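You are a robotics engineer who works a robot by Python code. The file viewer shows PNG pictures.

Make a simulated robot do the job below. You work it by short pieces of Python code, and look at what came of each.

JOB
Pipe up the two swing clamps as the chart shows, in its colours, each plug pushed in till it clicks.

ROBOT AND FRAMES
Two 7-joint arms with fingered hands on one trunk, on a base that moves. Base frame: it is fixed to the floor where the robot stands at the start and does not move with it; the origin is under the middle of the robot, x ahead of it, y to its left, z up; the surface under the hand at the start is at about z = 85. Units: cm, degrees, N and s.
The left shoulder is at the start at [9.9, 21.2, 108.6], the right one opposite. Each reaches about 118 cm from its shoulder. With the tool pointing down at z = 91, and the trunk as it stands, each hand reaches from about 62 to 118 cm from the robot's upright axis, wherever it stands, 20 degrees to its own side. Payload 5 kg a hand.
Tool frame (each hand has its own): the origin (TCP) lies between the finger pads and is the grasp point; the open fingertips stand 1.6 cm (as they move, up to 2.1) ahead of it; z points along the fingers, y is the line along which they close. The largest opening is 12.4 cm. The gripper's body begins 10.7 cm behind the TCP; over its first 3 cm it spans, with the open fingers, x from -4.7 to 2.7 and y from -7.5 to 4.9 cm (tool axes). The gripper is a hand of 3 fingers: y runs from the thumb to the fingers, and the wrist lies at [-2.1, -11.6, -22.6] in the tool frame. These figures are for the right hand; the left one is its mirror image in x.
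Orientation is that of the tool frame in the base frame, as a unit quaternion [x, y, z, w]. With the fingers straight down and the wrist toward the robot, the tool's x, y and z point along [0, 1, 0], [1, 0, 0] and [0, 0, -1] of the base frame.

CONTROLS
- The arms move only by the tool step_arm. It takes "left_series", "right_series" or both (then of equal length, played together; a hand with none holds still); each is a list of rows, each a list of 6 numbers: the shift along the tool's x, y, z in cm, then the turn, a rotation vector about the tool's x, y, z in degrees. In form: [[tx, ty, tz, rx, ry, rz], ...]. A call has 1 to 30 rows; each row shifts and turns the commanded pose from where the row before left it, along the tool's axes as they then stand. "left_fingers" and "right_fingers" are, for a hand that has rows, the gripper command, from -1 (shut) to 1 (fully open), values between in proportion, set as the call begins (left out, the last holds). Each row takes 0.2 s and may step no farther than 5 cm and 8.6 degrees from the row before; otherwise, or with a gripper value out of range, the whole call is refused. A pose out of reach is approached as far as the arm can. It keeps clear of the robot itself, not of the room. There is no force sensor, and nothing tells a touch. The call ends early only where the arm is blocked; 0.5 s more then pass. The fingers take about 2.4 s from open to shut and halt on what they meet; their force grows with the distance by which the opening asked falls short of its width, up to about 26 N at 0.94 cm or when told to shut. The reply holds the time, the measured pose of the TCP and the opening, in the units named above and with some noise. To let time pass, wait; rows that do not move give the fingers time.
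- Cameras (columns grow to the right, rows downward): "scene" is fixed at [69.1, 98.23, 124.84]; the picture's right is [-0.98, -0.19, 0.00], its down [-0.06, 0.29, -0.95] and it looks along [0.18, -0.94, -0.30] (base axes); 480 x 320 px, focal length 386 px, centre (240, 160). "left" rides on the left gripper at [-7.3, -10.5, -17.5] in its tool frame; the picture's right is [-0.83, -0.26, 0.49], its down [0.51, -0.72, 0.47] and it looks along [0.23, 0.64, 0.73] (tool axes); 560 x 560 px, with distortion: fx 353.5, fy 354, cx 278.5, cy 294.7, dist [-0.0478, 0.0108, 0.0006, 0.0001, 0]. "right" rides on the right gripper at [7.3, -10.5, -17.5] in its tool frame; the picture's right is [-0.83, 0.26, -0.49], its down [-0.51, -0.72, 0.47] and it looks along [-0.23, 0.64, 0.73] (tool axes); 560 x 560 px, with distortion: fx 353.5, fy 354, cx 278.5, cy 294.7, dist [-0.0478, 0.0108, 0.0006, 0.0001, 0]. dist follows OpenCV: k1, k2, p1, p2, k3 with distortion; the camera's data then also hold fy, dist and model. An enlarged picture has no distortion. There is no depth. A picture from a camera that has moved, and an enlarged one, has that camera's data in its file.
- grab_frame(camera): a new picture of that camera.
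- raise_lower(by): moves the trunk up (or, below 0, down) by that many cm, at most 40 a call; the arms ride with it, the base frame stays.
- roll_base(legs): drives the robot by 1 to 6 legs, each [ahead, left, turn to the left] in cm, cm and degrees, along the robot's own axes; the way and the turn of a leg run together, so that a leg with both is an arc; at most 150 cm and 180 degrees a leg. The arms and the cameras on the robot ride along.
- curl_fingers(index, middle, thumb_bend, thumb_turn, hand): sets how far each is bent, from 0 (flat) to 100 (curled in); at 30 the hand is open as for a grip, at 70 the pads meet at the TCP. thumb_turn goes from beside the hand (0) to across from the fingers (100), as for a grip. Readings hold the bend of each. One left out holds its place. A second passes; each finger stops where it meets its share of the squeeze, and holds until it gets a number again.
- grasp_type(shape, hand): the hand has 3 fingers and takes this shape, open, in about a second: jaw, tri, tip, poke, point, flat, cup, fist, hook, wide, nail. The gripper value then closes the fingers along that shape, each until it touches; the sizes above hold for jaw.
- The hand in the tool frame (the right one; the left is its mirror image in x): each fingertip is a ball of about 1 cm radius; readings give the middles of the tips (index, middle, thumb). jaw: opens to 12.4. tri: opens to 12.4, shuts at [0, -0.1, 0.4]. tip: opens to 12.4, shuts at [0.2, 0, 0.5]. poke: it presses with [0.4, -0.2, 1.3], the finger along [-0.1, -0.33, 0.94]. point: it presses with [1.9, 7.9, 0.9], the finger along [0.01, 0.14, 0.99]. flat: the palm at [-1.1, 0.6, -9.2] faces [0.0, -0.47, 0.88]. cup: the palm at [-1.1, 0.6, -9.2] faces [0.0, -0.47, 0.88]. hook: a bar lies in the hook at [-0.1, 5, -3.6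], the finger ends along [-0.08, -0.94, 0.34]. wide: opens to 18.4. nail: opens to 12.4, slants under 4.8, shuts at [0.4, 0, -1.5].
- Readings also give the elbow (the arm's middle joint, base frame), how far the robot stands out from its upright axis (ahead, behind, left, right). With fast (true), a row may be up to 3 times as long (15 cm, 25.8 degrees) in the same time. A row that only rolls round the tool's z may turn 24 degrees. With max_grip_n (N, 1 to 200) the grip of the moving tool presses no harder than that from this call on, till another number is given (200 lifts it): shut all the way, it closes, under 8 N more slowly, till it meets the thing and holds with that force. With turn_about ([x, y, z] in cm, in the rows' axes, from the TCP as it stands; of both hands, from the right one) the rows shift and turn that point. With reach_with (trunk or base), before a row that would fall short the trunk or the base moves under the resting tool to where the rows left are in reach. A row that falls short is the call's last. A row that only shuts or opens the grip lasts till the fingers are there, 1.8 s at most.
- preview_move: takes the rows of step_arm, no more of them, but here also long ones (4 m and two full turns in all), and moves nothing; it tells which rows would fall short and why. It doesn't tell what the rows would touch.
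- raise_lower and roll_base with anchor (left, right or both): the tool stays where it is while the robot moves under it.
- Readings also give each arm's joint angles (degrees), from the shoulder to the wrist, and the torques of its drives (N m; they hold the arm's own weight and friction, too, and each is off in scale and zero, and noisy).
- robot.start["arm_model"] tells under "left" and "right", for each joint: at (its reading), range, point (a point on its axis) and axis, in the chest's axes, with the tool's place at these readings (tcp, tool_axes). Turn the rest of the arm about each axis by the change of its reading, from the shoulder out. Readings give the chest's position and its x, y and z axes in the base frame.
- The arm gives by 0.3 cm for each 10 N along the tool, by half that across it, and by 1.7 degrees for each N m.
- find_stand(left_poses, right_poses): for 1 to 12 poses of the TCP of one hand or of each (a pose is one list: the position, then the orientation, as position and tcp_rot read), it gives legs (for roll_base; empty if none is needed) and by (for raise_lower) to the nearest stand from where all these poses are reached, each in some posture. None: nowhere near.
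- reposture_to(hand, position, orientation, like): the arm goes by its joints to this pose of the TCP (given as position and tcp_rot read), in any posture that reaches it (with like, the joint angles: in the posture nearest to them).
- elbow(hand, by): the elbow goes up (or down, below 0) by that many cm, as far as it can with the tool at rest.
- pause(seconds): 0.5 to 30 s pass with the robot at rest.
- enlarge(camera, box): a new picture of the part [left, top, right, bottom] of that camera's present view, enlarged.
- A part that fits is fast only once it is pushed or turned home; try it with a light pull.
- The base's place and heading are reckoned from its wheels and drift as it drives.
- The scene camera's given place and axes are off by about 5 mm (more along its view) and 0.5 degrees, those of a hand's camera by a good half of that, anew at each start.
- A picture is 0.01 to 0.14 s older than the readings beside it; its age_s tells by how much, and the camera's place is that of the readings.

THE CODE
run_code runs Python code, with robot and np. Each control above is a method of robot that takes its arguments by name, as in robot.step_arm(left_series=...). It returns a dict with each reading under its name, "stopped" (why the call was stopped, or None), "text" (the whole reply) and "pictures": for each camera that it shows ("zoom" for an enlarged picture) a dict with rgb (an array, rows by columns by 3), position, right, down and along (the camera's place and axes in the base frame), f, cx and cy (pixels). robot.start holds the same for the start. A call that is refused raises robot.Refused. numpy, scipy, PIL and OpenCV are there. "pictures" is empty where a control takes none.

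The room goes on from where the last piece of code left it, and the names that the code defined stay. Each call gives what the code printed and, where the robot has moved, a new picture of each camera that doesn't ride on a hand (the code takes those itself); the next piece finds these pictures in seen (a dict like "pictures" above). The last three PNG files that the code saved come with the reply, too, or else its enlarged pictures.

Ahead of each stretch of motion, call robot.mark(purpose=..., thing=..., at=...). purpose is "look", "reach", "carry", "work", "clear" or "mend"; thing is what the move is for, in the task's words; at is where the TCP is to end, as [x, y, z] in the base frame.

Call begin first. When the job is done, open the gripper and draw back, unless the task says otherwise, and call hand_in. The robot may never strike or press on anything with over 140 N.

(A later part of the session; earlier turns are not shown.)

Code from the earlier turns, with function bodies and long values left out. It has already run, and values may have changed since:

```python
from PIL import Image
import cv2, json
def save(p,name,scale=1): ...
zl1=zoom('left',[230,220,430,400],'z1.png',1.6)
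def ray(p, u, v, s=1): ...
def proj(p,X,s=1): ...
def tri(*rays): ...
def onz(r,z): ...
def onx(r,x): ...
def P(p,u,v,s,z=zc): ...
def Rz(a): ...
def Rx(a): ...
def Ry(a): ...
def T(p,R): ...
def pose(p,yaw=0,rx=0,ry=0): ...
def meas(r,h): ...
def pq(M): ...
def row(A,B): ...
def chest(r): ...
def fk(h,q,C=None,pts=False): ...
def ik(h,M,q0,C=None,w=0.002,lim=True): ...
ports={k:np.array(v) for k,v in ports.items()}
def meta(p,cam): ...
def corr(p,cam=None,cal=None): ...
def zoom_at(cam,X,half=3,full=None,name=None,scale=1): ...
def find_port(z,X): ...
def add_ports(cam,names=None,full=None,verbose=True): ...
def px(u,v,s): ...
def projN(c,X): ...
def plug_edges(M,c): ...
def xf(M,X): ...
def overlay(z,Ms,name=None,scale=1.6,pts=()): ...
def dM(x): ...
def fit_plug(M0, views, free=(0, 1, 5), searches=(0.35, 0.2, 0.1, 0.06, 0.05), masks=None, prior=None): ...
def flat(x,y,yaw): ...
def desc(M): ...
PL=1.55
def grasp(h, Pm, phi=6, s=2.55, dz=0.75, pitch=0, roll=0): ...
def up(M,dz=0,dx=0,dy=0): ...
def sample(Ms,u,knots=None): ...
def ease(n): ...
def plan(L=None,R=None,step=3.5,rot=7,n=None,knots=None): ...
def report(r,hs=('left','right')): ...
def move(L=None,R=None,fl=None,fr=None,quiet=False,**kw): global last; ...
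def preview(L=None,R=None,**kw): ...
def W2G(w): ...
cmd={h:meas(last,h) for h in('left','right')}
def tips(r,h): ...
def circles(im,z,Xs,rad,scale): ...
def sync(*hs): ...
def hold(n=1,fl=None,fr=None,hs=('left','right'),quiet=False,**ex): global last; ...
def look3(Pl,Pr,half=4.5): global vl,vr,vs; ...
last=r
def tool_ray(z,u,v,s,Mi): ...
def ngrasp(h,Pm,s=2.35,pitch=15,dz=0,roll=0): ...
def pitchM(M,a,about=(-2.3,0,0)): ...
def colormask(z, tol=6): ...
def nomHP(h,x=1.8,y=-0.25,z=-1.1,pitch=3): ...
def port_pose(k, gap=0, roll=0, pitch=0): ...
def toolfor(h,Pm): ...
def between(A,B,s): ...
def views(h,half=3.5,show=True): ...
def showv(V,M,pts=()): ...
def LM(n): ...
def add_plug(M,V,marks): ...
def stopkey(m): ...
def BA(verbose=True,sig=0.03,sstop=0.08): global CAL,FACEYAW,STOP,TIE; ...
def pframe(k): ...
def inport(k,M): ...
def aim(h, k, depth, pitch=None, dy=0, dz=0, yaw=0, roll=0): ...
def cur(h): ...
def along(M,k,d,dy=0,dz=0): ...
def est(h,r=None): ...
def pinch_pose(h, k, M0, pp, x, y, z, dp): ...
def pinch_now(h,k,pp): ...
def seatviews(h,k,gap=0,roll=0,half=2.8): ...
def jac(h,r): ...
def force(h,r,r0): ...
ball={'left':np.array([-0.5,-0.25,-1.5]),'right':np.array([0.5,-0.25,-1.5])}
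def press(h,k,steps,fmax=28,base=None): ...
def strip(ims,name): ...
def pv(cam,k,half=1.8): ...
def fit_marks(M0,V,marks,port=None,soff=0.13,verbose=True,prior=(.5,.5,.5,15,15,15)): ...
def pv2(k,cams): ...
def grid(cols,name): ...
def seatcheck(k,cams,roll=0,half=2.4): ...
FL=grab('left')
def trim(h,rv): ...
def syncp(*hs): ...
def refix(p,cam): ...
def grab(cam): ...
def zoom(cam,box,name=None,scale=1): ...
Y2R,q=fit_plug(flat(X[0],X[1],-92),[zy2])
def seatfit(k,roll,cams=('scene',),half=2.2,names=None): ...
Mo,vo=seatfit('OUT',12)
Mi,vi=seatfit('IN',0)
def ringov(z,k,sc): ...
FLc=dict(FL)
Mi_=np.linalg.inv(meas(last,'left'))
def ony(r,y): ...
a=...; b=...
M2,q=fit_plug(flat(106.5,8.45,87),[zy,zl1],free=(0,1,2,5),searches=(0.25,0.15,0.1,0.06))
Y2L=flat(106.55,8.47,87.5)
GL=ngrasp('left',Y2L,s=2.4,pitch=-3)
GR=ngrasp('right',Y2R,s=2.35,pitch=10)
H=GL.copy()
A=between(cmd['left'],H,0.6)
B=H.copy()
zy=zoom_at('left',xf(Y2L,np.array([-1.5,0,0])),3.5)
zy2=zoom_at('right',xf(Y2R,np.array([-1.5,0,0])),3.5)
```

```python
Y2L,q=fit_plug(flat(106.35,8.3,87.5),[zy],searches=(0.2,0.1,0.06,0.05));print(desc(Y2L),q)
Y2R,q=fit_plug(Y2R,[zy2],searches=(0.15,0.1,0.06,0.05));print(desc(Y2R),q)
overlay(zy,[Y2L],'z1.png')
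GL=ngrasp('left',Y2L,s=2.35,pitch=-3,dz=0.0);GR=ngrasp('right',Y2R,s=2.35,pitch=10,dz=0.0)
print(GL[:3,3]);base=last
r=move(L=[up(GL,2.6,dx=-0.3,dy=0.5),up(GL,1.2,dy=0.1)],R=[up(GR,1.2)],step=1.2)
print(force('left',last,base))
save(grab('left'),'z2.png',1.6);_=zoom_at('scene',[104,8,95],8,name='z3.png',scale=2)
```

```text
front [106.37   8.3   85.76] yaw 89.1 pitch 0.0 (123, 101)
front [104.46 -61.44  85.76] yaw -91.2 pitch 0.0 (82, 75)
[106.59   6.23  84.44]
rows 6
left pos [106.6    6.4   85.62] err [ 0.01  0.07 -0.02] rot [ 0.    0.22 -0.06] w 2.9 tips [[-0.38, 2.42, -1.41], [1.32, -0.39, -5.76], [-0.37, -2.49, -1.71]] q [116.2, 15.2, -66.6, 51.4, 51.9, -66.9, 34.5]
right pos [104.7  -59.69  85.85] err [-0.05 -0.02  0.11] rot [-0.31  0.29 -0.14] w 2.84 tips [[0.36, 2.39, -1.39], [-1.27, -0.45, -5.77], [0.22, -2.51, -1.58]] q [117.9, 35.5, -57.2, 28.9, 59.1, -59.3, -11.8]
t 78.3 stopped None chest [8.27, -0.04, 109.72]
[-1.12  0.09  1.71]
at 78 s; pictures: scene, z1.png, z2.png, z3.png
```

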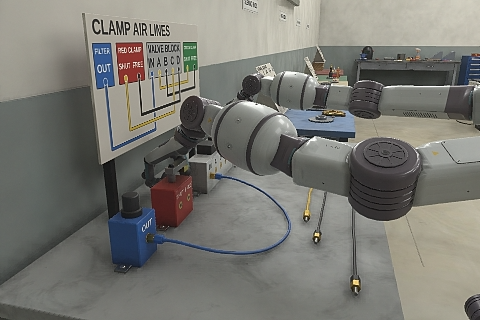

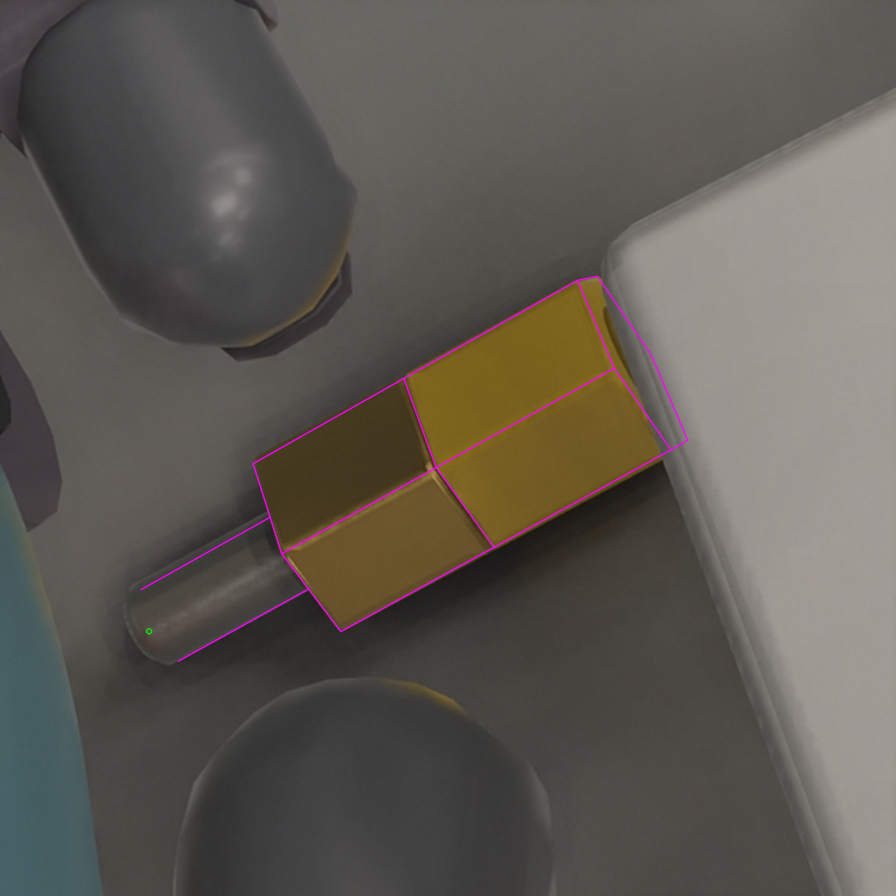

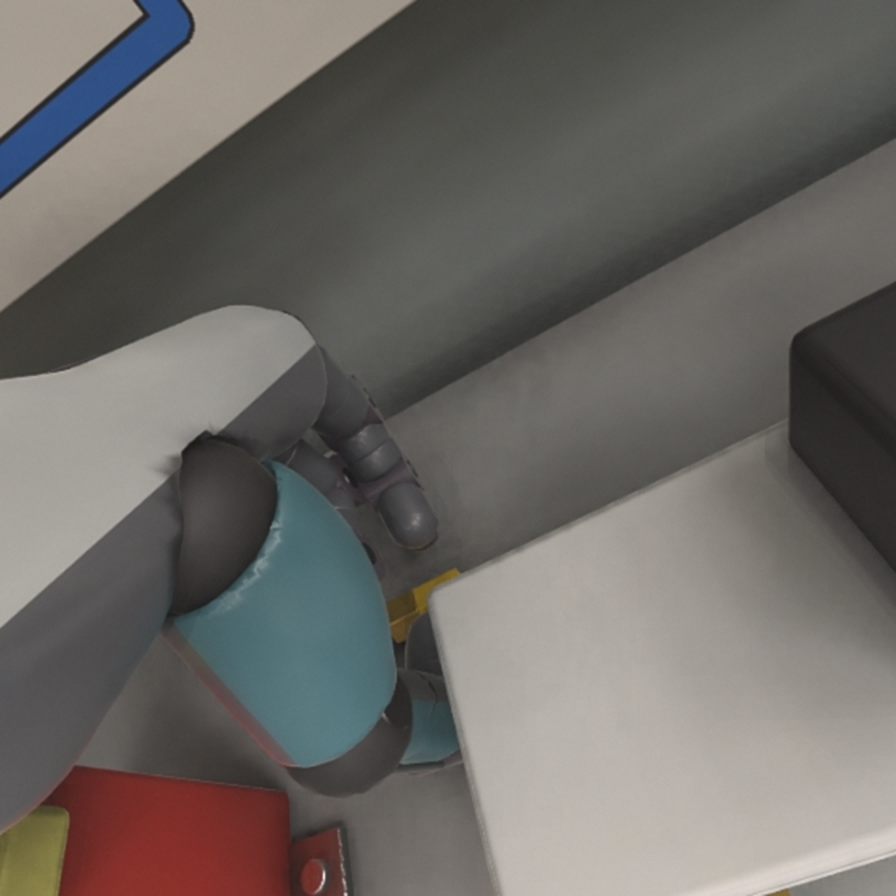

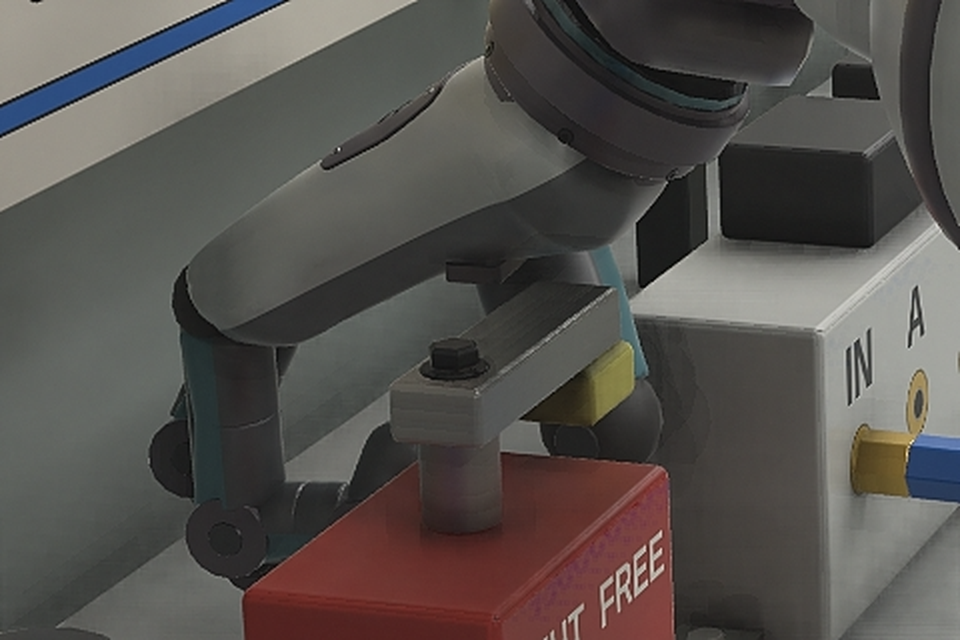

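```python
syncp();baseR=last
r=move(L=[up(GL,0.02)],R=[up(GR,0.05)],step=0.6)
print(force('left',last,baseR),force('right',last,baseR))
r=hold(6,fl=-1,fr=-1,max_grip_n=5)
if 0.6<r['left_gripper_width']<1.4 and 0.6<r['right_gripper_width']<1.4:
    robot.mark(purpose='carry',thing='rear yellow tube',at=[90,-3.3,88.5])
    r=move(L=[up(cmd['left'],2.4,dx=-0.4,dy=0.2)],R=[up(cmd['right'],2.4,dx=-0.2,dy=0.4)],step=0.8)
HP={h:nomHP(h,2.05,-0.22,-1.1,-3) for h in('left','right')}
for h,nm in(('left','z1.png'),('right','z2.png')):
    overlay(zoom_at(h,xf(cur(h),np.array([-1.5,0,0])),3.5),[cur(h)],nm)
_=zoom_at('scene',[104,0,95],10,name='z3.png',scale=2)
```

```text
rows 2
left pos [106.74   6.25  84.6 ] err [0.15 0.02 0.14] rot [ 0.    0.06 -0.06] w 2.89 tips [[-0.38, 2.42, -1.41], [1.32, -0.39, -5.76], [-0.37, -2.49, -1.71]] q [115.5, 15.0, -66.6, 51.0, 51.4, -66.1, 34.6]
right pos [104.8  -59.68  84.82] err [ 0.05 -0.01  0.23] rot [-0.14  0.3  -0.06] w 2.84 tips [[0.36, 2.39, -1.39], [-1.27, -0.45, -5.77], [0.22, -2.51, -1.58]] q [117.5, 34.9, -56.8, 27.4, 59.2, -58.3, -12.5]
t 79.0 stopped None chest [8.26, -0.04, 109.73]
[-0.22  0.17 -0.47] [ 0.58 -0.23 -0.87]
left pos [106.65   6.23  84.63] err [0.06 0.   0.17] rot [ 0.    0.06 -0.06] w 0.98 tips [[-0.56, 1.37, -1.41], [1.37, -0.41, -6.9], [-0.33, -1.9, -1.54]] q [115.5, 15.0, -66.6, 51.1, 51.4, -66.2, 34.6]
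right pos [104.8  -59.69  84.82] err [ 0.05 -0.02  0.23] rot [-0.14  0.3  -0.06] w 0.84 tips [[0.56, 1.28, -1.36], [-1.32, -0.32, -6.9], [0.32, -1.83, -1.6]] q [117.6, 34.7, -56.8, 27.1, 59.2, -58.1, -12.7]
t 81.8 stopped None chest [8.18, 0.16, 109.75]
rows 6
left pos [106.36   6.43  86.91] err [0.17 0.   0.05] rot [ 0.    0.06 -0.06] w 0.89 tips [[-0.67, 1.25, -1.42], [1.37, -0.41, -6.9], [-0.23, -1.82, -1.56]] q [117.1, 15.8, -67.2, 52.4, 52.6, -67.6, 35.0]
right pos [104.58 -59.24  87.04] err [0.03 0.03 0.05] rot [-0.3   0.29 -0.22] w 0.76 tips [[0.54, 1.2, -1.39], [-1.32, -0.32, -6.9], [0.32, -1.79, -1.6]] q [119.2, 36.1, -60.0, 29.9, 60.9, -59.8, -10.6]
t 83.4 stopped None chest [8.22, 0.14, 109.73]
at 84 s; pictures: scene, z1.png, z2.png, z3.png
```

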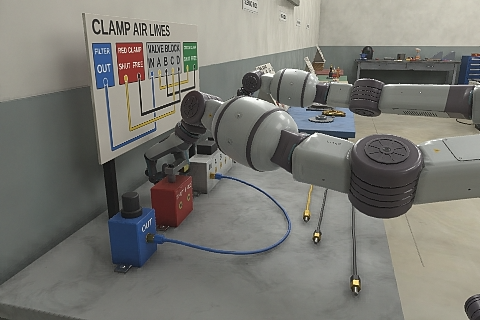

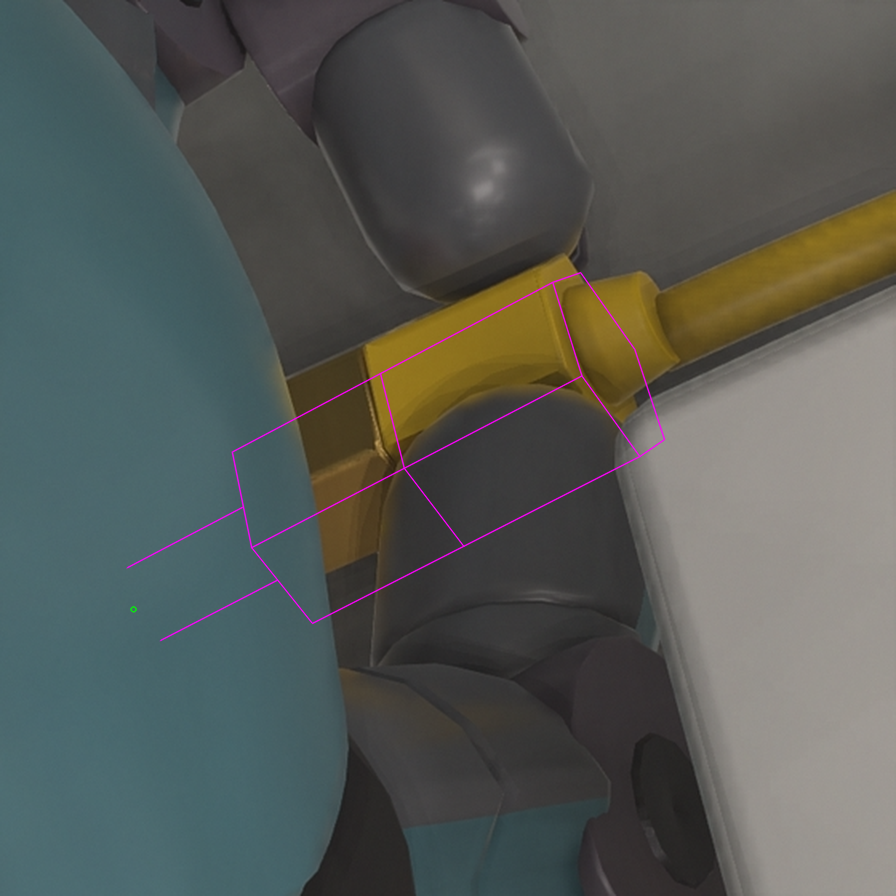

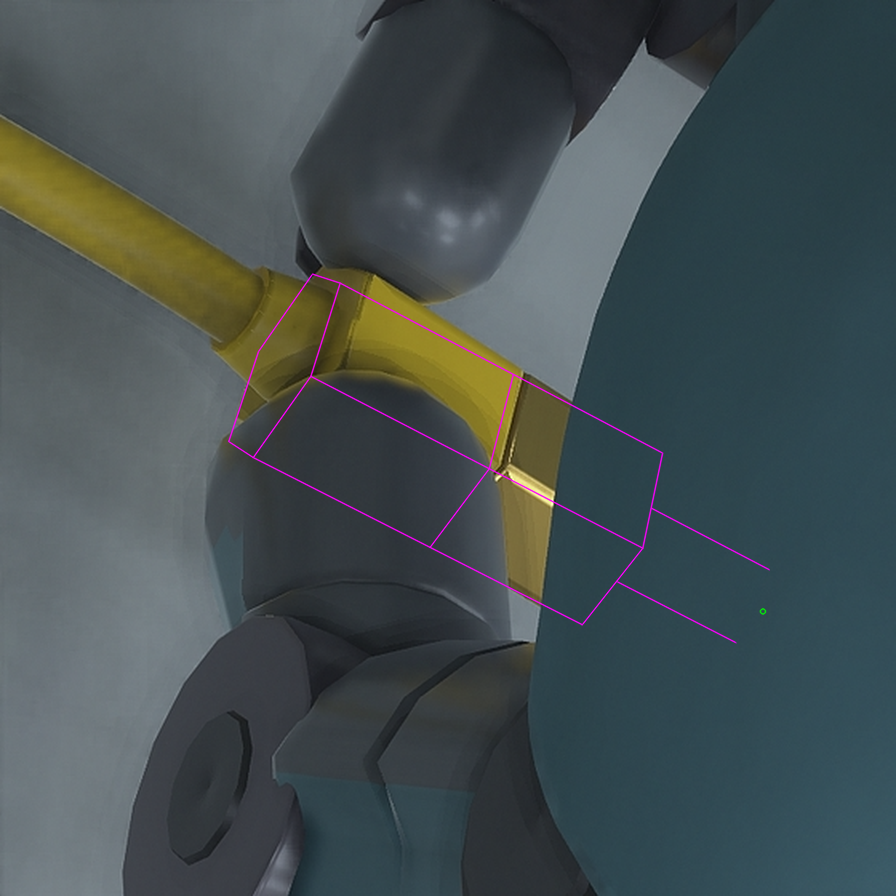

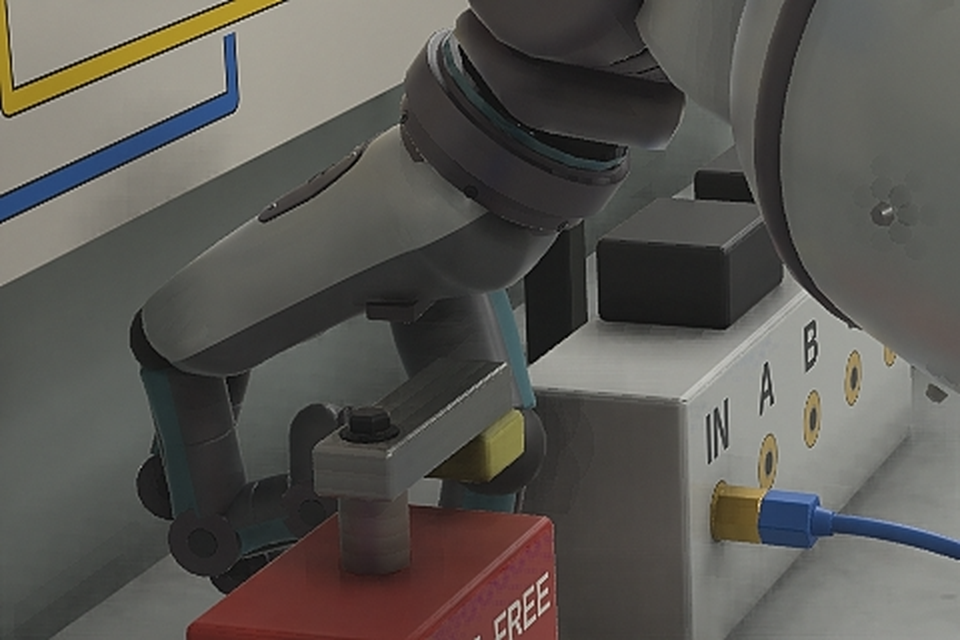

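```python
def at(M,p): N=M.copy();N[:3,3]=p;return N
L0_=cmd['left'].copy();R0_=cmd['right'].copy()
Lw=[at(L0_,[104.3,6.6,89.8]),at(L0_,[103.8,6.6,94]),at(L0_,[103.4,6.6,103])]
Rw=[at(R0_,[103.6,-58.8,90]),at(R0_,[102.9,-58.7,94.2]),at(R0_,[102.2,-58.6,103.2])]
print(preview(Lw,Rw,knots=[0,.22,.47,1],step=2))
r=move(Lw,Rw,knots=[0,.22,.47,1],step=2,fl=-1,fr=-1,max_grip_n=10)
_=zoom_at('scene',[103,-22,99],16,name='z3.png',scale=2);save(grab('left'),'z1.png',1.6);save(grab('right'),'z2.png',1.6)
```

```text
every row is in reach
left fingertips at the last pose, as now bent (base frame): [[104.8, 6.2, 104.4], [103.1, 8.4, 109.8], [101.8, 6.5, 104.6]]
right fingertips at the last pose, as now bent (base frame): [[103.6, -57.8, 104.6], [102.0, -58.7, 110.3], [100.6, -58.0, 104.8]]
rows 11
left pos [103.46   6.73 102.95] err [ 0.06  0.13 -0.05] rot [ 0.    0.06 -0.06] w 0.67 tips [[-0.7, 1.17, -1.4], [1.33, -0.3, -7.13], [-0.4, -1.7, -1.6]] q [126.1, 16.9, -64.0, 56.2, 56.3, -79.2, 34.6]
right pos [102.51 -58.59 103.16] err [ 0.31  0.01 -0.04] rot [-0.14  0.3  -0.06] w 0.54 tips [[0.63, 1.12, -1.41], [-1.32, -0.32, -6.9], [0.32, -1.79, -1.6]] q [129.6, 37.5, -60.7, 33.5, 60.0, -71.4, -9.7]
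t 86.3 stopped None chest [8.41, 0.09, 109.92]
at 86 s; pictures: scene, z3.png, z1.png, z2.png
```

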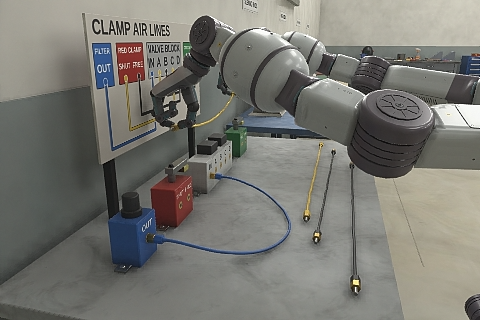

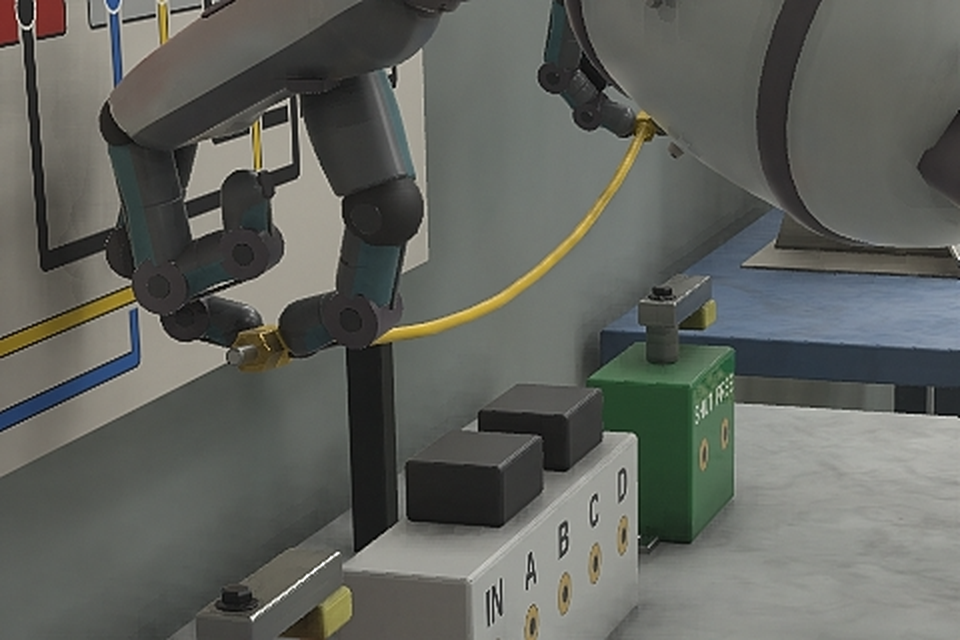

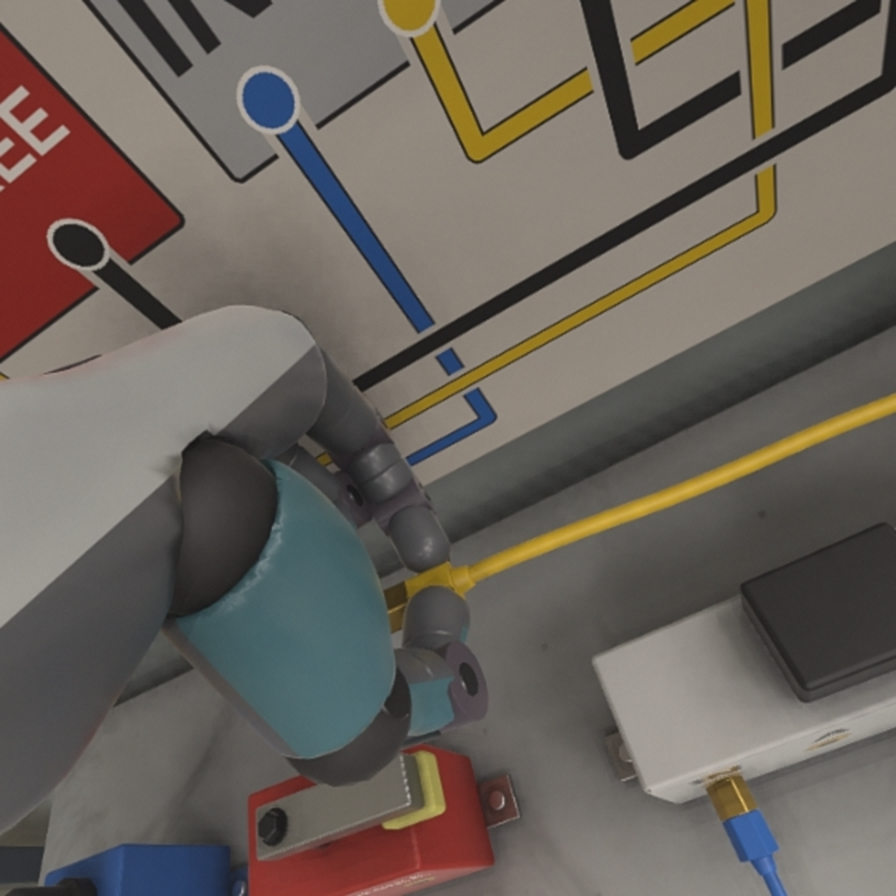

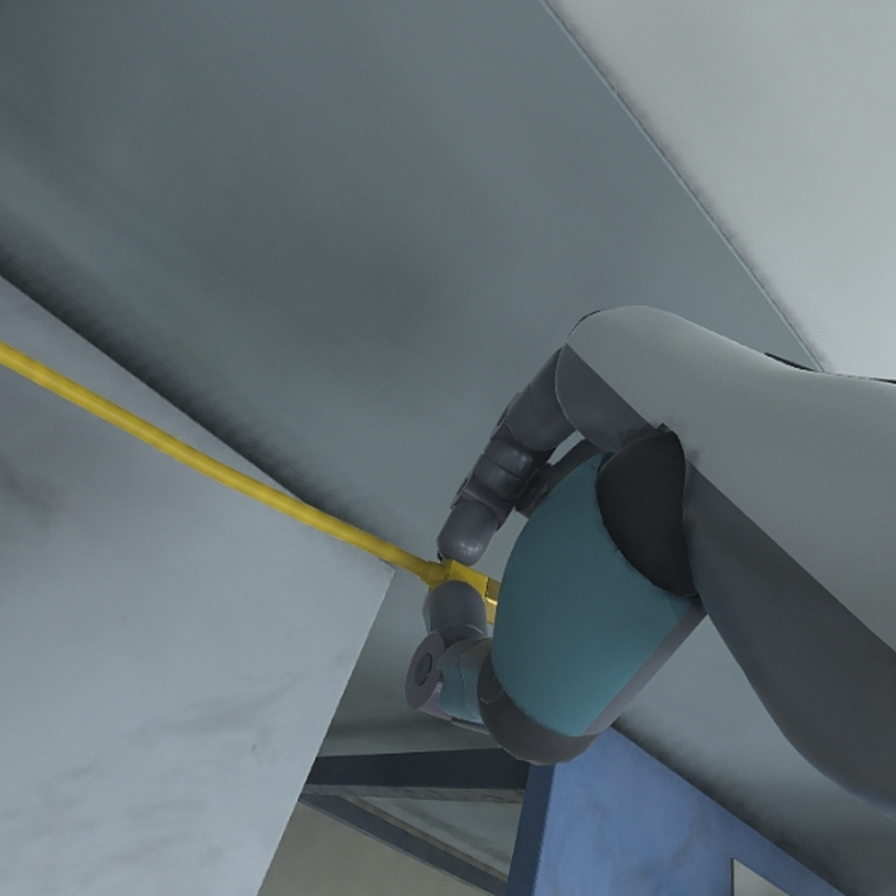

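```python
HP={h:nomHP(h,2.15,-0.22,-1.15,-8) for h in('left','right')}
def pre(h,k,tipgap,roll=0,pitch=10):
    Pm=pframe(k)@T([-tipgap,0,0],Ry(-pitch)@Rx(roll))@T([-PL,0,0],np.eye(3));return Pm@np.linalg.inv(HP[h])
A=pre('left','A',1.3,15);B=pre('right','GS',1.6,0);print(A[:3,3],B[:3,3])
L0_=cmd['left'].copy();R0_=cmd['right'].copy()
Lw=[at(L0_,[93,6.2,102.8]),at(between(L0_,A,0.15),[87,4.5,94.5]),at(between(L0_,A,0.6),[87,0.5,91.5]),A]
Rw=[at(R0_,[91.5,-58.2,102.8]),at(between(R0_,B,0.15),[85.5,-57,94]),at(between(R0_,B,0.6),[85,-45,91]),B]
kn=[0,.2,.43,.73,1]
print(preview(Lw,Rw,knots=kn,step=3.2,rot=6.5))
robot.mark(purpose='carry',thing='yellow tube to valve A and green SHUT',at=list(map(float,A[:3,3])))
r=move(Lw,Rw,knots=kn,step=3.2,rot=6.5,fl=-1,fr=-1,max_grip_n=12)
syncp()
VL=views('left',2.8,show=False);showv(VL,cur('left'),[ports['A']])
```

```text
[90.75 -3.19 88.03] [ 88.61 -33.32  88.05]
every row is in reach
left fingertips at the last pose, as now bent (base frame): [[90.1, -4.6, 89.0], [91.8, -4.6, 95.0], [90.4, -1.9, 90.0]]
right fingertips at the last pose, as now bent (base frame): [[88.2, -32.1, 89.5], [89.8, -33.6, 95.1], [88.3, -35.0, 89.7]]
rows 26
left pos [90.69 -3.14 87.96] err [-0.06  0.05 -0.07] rot [-0.27  0.13  0.09] w 0.62 tips [[-0.68, 1.24, -1.36], [1.33, -0.3, -7.13], [-0.4, -1.7, -1.6]] q [118.1, 12.0, -66.2, 56.6, 86.7, -87.5, -49.6]
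right pos [ 88.91 -33.23  88.02] err [ 0.3   0.09 -0.03] rot [ 0.18  0.16 -0.07] w 0.54 tips [[0.63, 1.12, -1.41], [-1.28, -0.33, -7.1], [0.32, -1.79, -1.6]] q [111.2, 41.8, -56.2, 60.3, 103.1, -90.9, -70.0]
t 92.1 stopped None chest [8.38, 0.1, 109.94]
at 92 s; pictures: scene, z1.png, z2.png, z3.png
```

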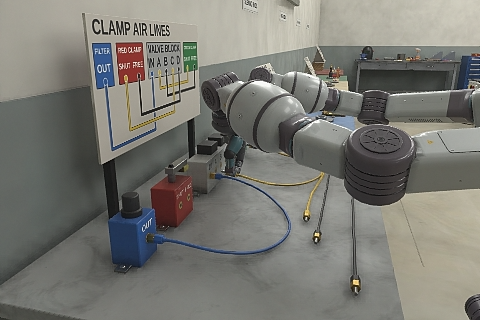

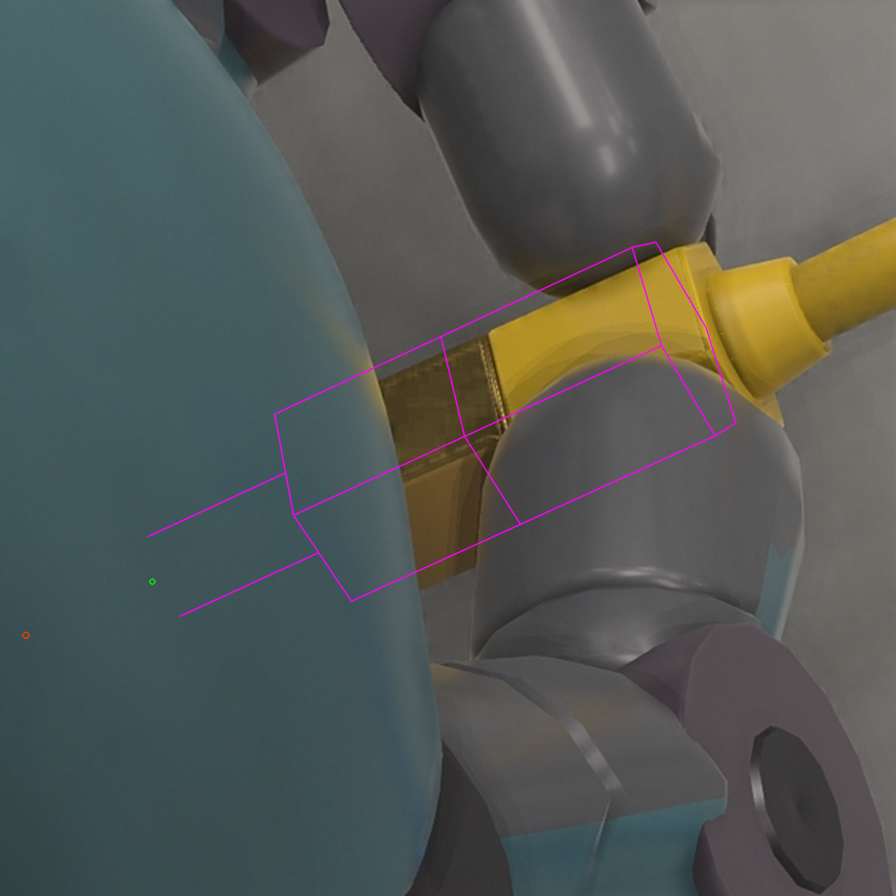

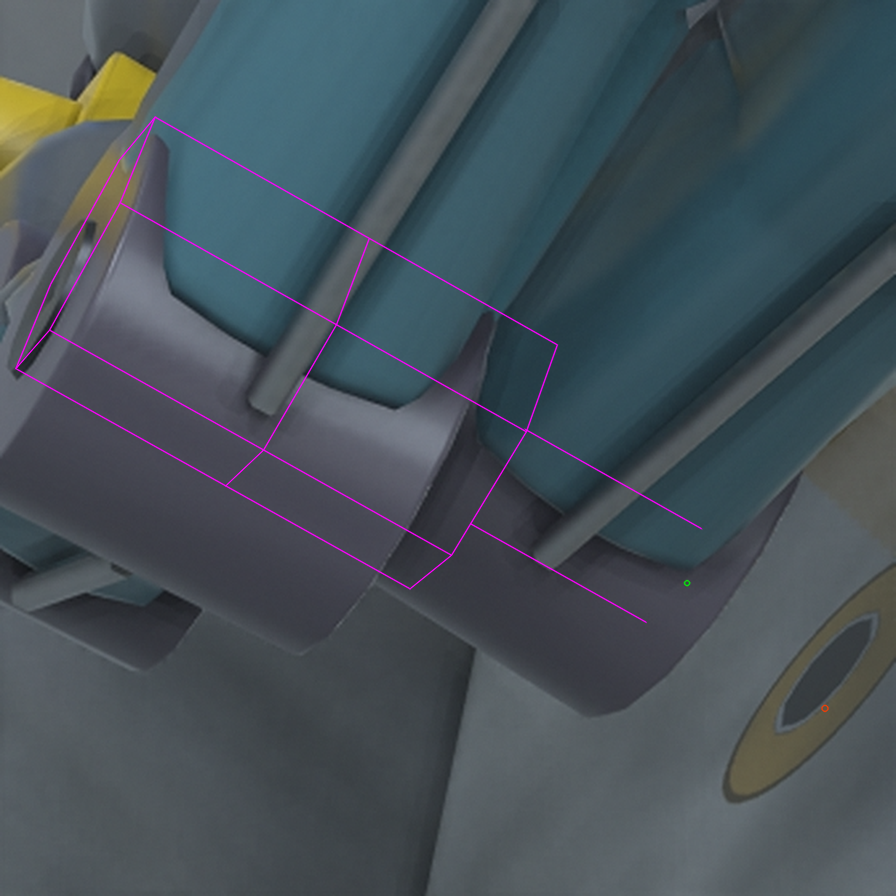

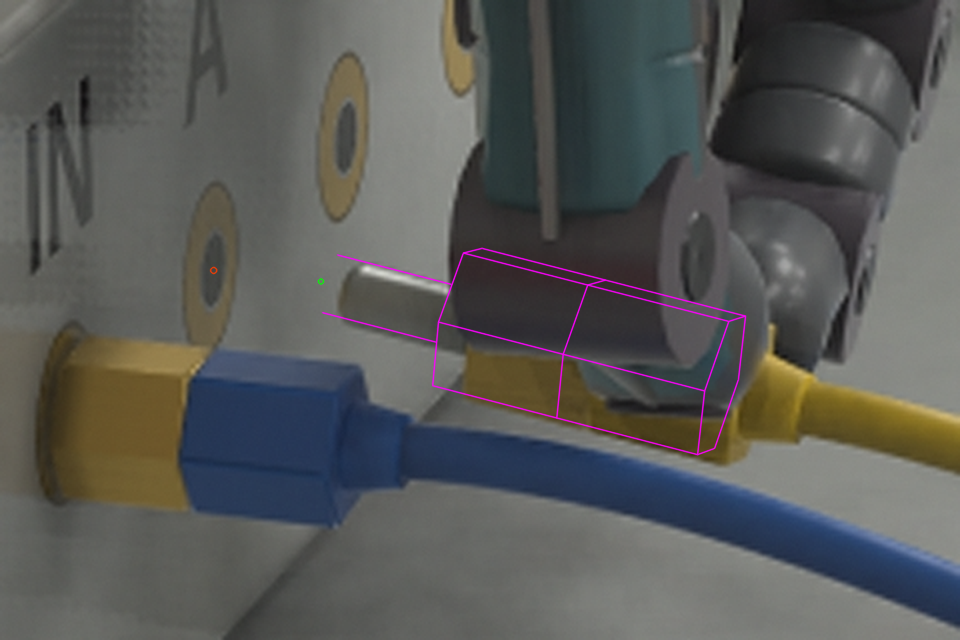

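```python
mk=dict(own=dict(m2=(489,332),m1=(506,433),r2=(683,247),r3=(706,242),boot=(812,305),e2=(381,380),e1=(403,476),e0=(421,586),e0b=(475,568)),
 scene=dict(tip=(349,291),boot=(807,409),f5=(463,393),r5=(728,463),r2=(775,326),A=(213,270)),other=dict(r1=(116,53),A=(828,672)))
Pl=fit_marks(cur('left'),VL,mk,'A')
HP['left']=np.linalg.inv(cmd['left'])@Pl;print(HP['left'])
FL=grab('left');FR=grab('right');save(FL,'z1.png',1.6);save(FR,'z2.png',1.6)
```

```text
in A: tip [-1.57  0.06 -0.09] front [-3.1   0.09 -0.34] yaw -1.1 pitch 9.4
 res [-0.2  0.2  0.9 -0.2 -0.3 -0.2  0.2  0.5 -0.5 -0.1 -0.1 -0.7  0.1  1.3 -0.1  1.   0.3  0.4  0.1 -0.3 -0.2 -0.4  0.2 -0.5 -0.2 -0.   0.   0.2 -0.  -0.   0.
 -0.  -0.3 -0.3  0.1  0.3 -0.8  1.1  1.  -0.7  0.1 -0.   0.1  0.  -0.1]
 offs {'own': array([-0.01,  0.13,  0.04]), 'scene': array([-0.,  0., -0.]), 'other': array([-0.1 ,  0.15,  0.13])} sd [0.02 0.05 0.02 1.81 0.59 0.7 ]
[[ 0.99  0.02 -0.13  1.82]
 [ 0.02 -1.    0.04 -0.21]
 [-0.13 -0.04 -0.99 -1.08]
 [ 0.    0.    0.    1.  ]]
at 92 s; pictures: z1.png, z2.png
```

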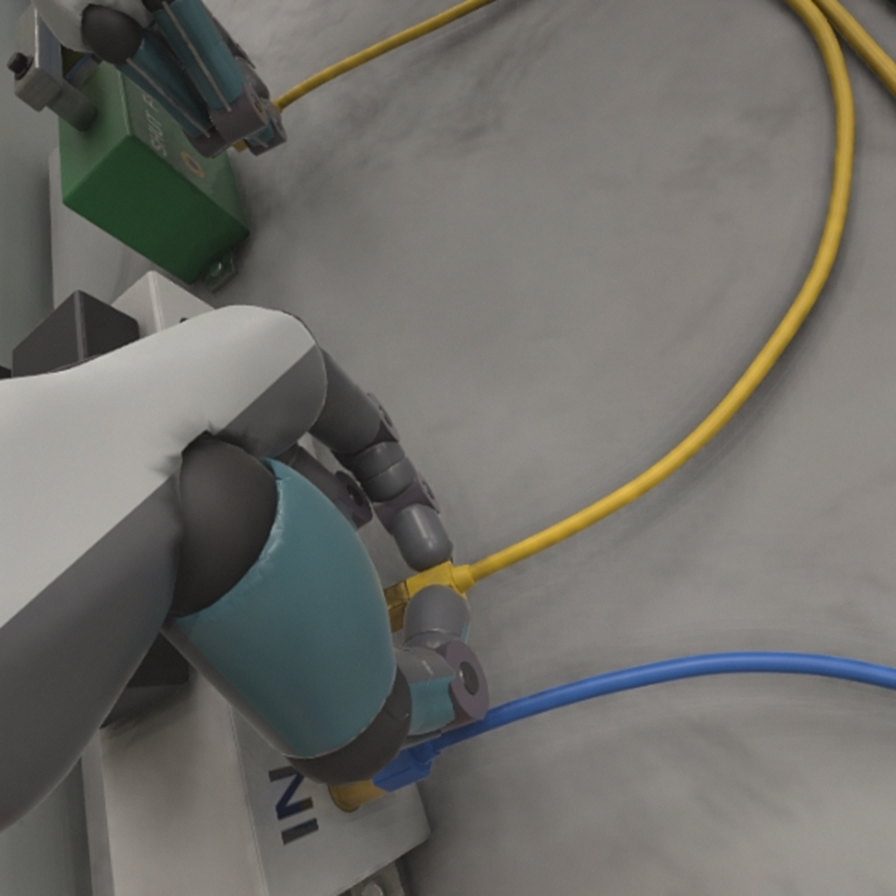

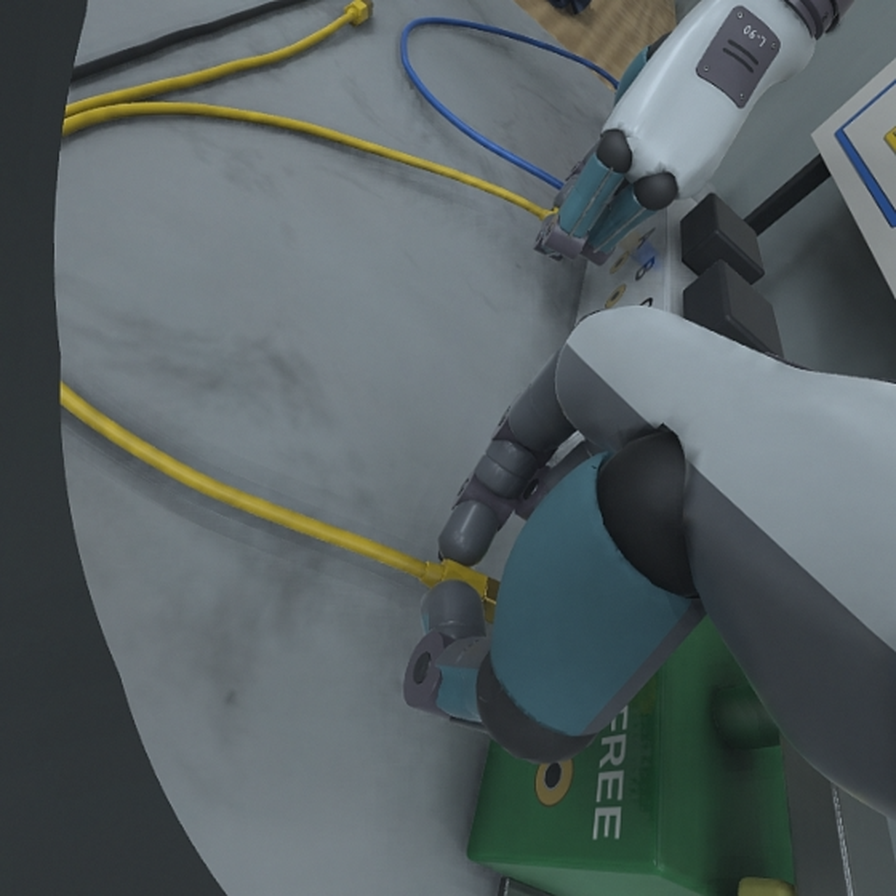

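```python
def Fp(h,k,base): return pframe(k)[:3,:3].T@force(h,last,base)
def guide(h,k,dp=5,gap=0.4):
    K=h[0].upper();base=last
    move(**{K:[aim(h,k,-0.35,pitch=9),aim(h,k,0.55,pitch=9)]},step=0.5,rot=2,quiet=True)
    F=Fp(h,k,base);print('entered: F',F,'pos err',est(h)[:3,3]-cmd[h][:3,3])
    return base,F
def level(h,k,base,dp=5,gap=0.35):
    K=h[0].upper();M0=cmd[h].copy()
    s=abs(HP[h][0,3])+0.47;pp=xf(HP[h],np.array([-s,0,0]))
    move(**{K:[pinch_pose(h,k,M0,pp,-s-0.7,0,-0.15,dp*.4),pinch_pose(h,k,M0,pp,-s-gap+0.25,0,0,dp)]},step=0.4,rot=2.5,quiet=True,max_grip_n=20,**{'f'+h[0]:-1})
    print('levelled: s %.2f pinch'%s,pinch_now(h,k,pp),'F',Fp(h,k,base))
    return M0,pp
robot.mark(purpose='work',thing='yellow plug into valve block A',at=list(map(float,aim('left','A',1.55,0)[:3,3])))
base,F=guide('left','A')
if F[0]<6:
    M0,pp=level('left','A',base)
VL=seatviews('left','A',0.4,15)
```

```text
entered: F [4.62 0.01 0.51] pos err [-0.14 -0.05  0.07]
levelled: s 2.29 pinch [-2.88 -0.01 -0.2 ] F [14.53 -0.    6.62]
at 95 s; pictures: scene, z1.png, z2.png, z3.png
```

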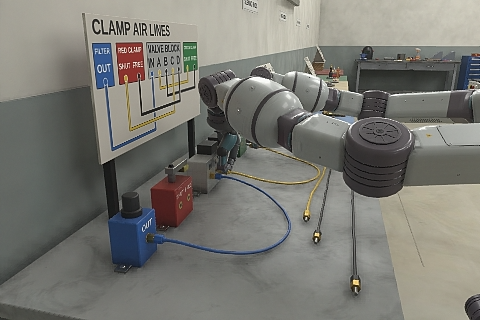

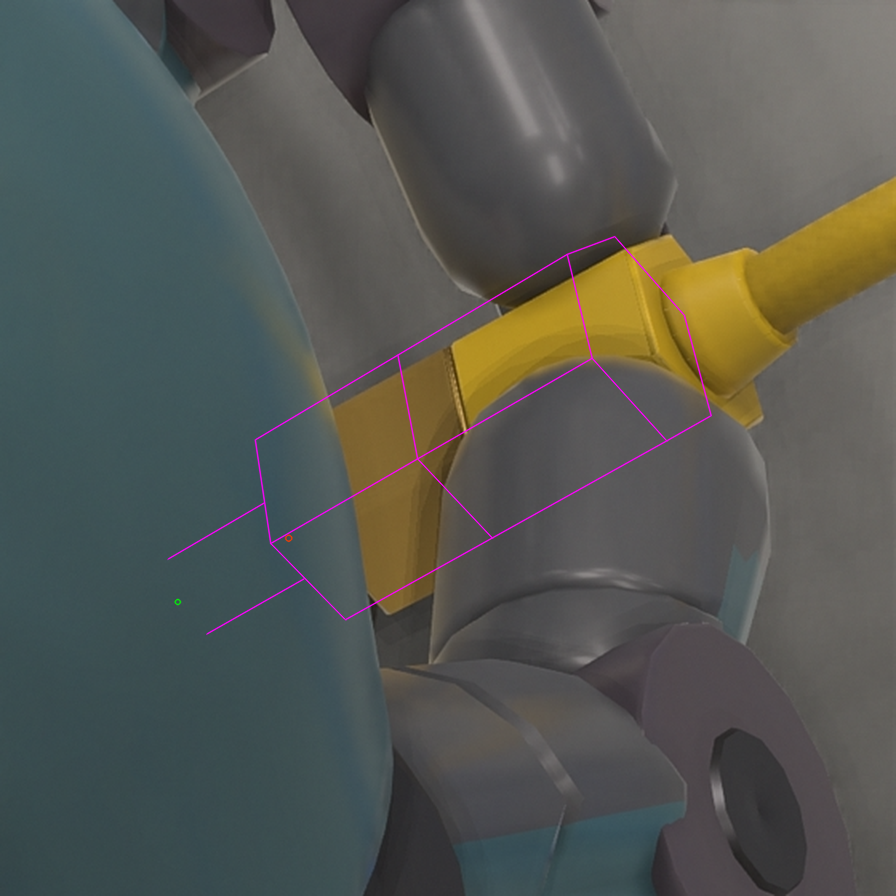

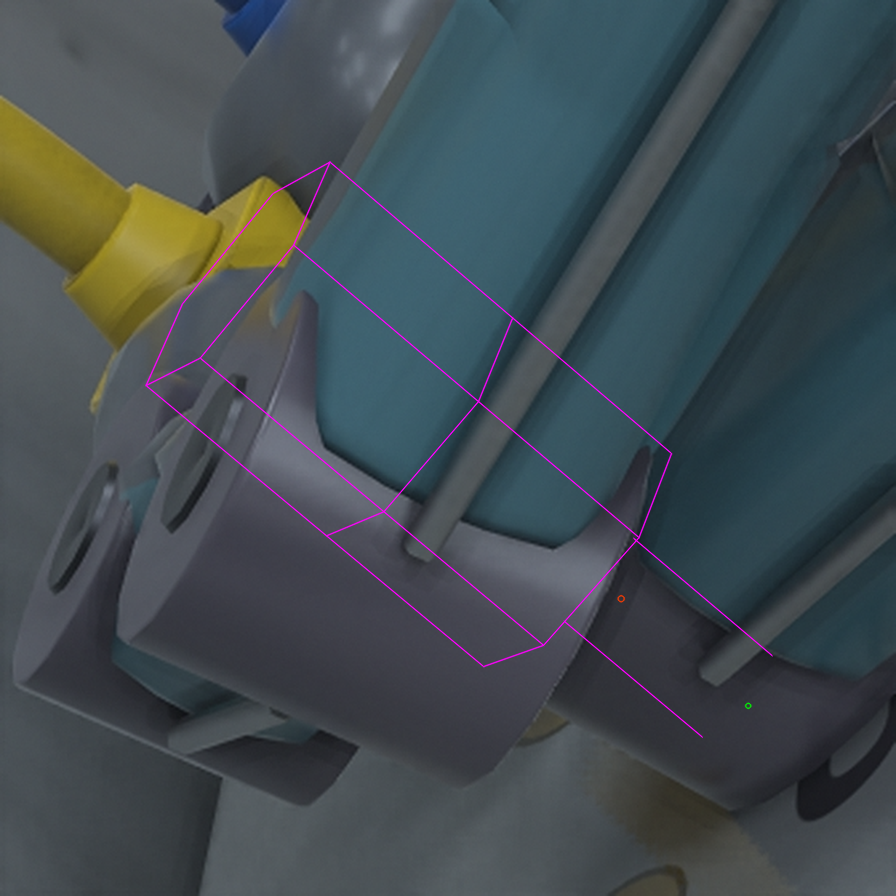

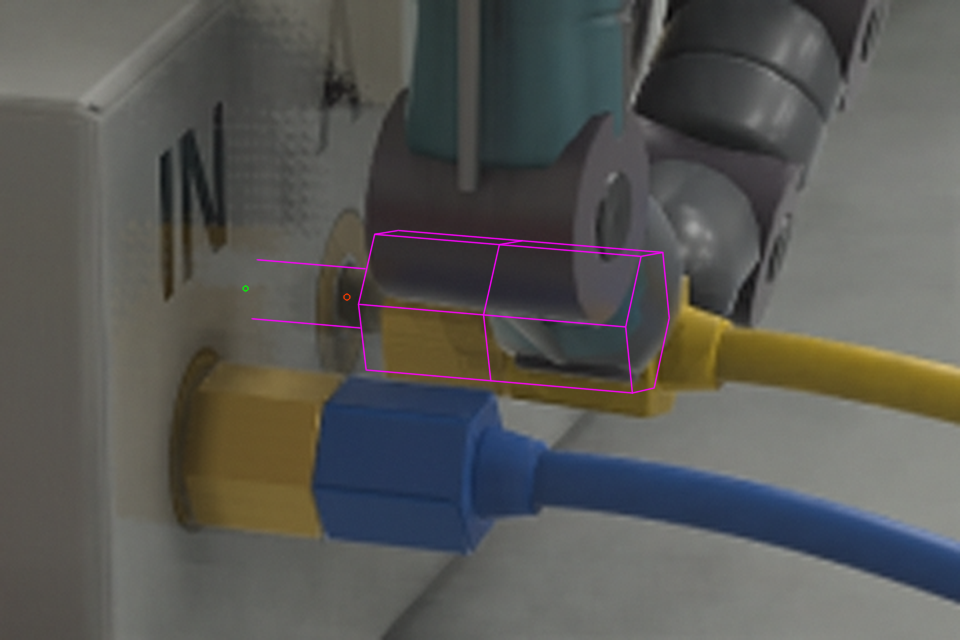

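```python
def behind(h,k,M0,gap,dp=3,z=0.1):
    K=h[0].upper();f={'f'+h[0]:W2G(2.3)}
    p=xf(np.linalg.inv(pframe(k))@est(h),ball[h])
    move(**{K:[along(cmd[h],k,-xf(np.linalg.inv(pframe(k))@cmd[h],ball[h])[0]+p[0])]},n=3,quiet=True,**f)
    move(**{K:[pinch_pose(h,k,M0,ball[h],-3.85-gap,0,z,dp)]},step=0.8,rot=3,quiet=True)
    hold(3,hs=(h,),quiet=True,max_grip_n=20,**{'f'+h[0]:-1})
    print('behind: tips',xf(np.linalg.inv(pframe(k))@est(h),np.array(last[h+'_fingertips'])[[0,2]]).ravel(),'w',last[h+'_gripper_width'])
    return last
def sv(k,half=1.9): return zoom_at('scene',xf(pframe(k),np.array([-1.8,0,0])),half)['rgb']
base=behind('left','A',M0,0.6)
ims=[sv('A')]
for d in(0.4,0.3,0.3,0.3,0.3):
    press('left','A',[d],base=base);ims.append(sv('A'))
    if Fp('left','A',base)[0]>27: break
def sheet(ims,name,nc=3,sc=1.1):
    ims=[cv2.resize(i.astype(np.uint8),None,fx=sc,fy=sc,interpolation=cv2.INTER_CUBIC) for i in ims]
    while len(ims)%nc: ims.append(ims[0]*0)
    Image.fromarray(np.vstack([np.hstack(ims[i:i+nc]) for i in range(0,len(ims),nc)])).save(name)
sheet(ims,'z1.png')
```

```text
behind: tips [-4.56 -1.05 -0.22 -4.51  0.86  0.54] w 0.0
cmd x -4.05 tips [-4.45 -0.97 -0.14] [-4.18  1.    0.56] F [10.61  0.51 -0.63] w 0.0
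cmd x -3.75 tips [-4.3  -1.12 -0.1 ] [-4.19  1.03  0.63] F [13.13  1.25 -0.07] w 0.0
cmd x -3.45 tips [-3.94 -0.89 -0.08] [-3.95  0.99  0.66] F [13.15  2.04  0.25] w 0.0
cmd x -3.15 tips [-3.71 -0.89 -0.14] [-3.68  1.02  0.7 ] F [14.38  1.83 -0.26] w 0.0
cmd x -2.85 tips [-3.7  -1.14 -0.12] [-3.68  0.77  0.69] F [21.97  2.15 -0.03] w 0.0
at 104 s; pictures: scene, z1.png
```

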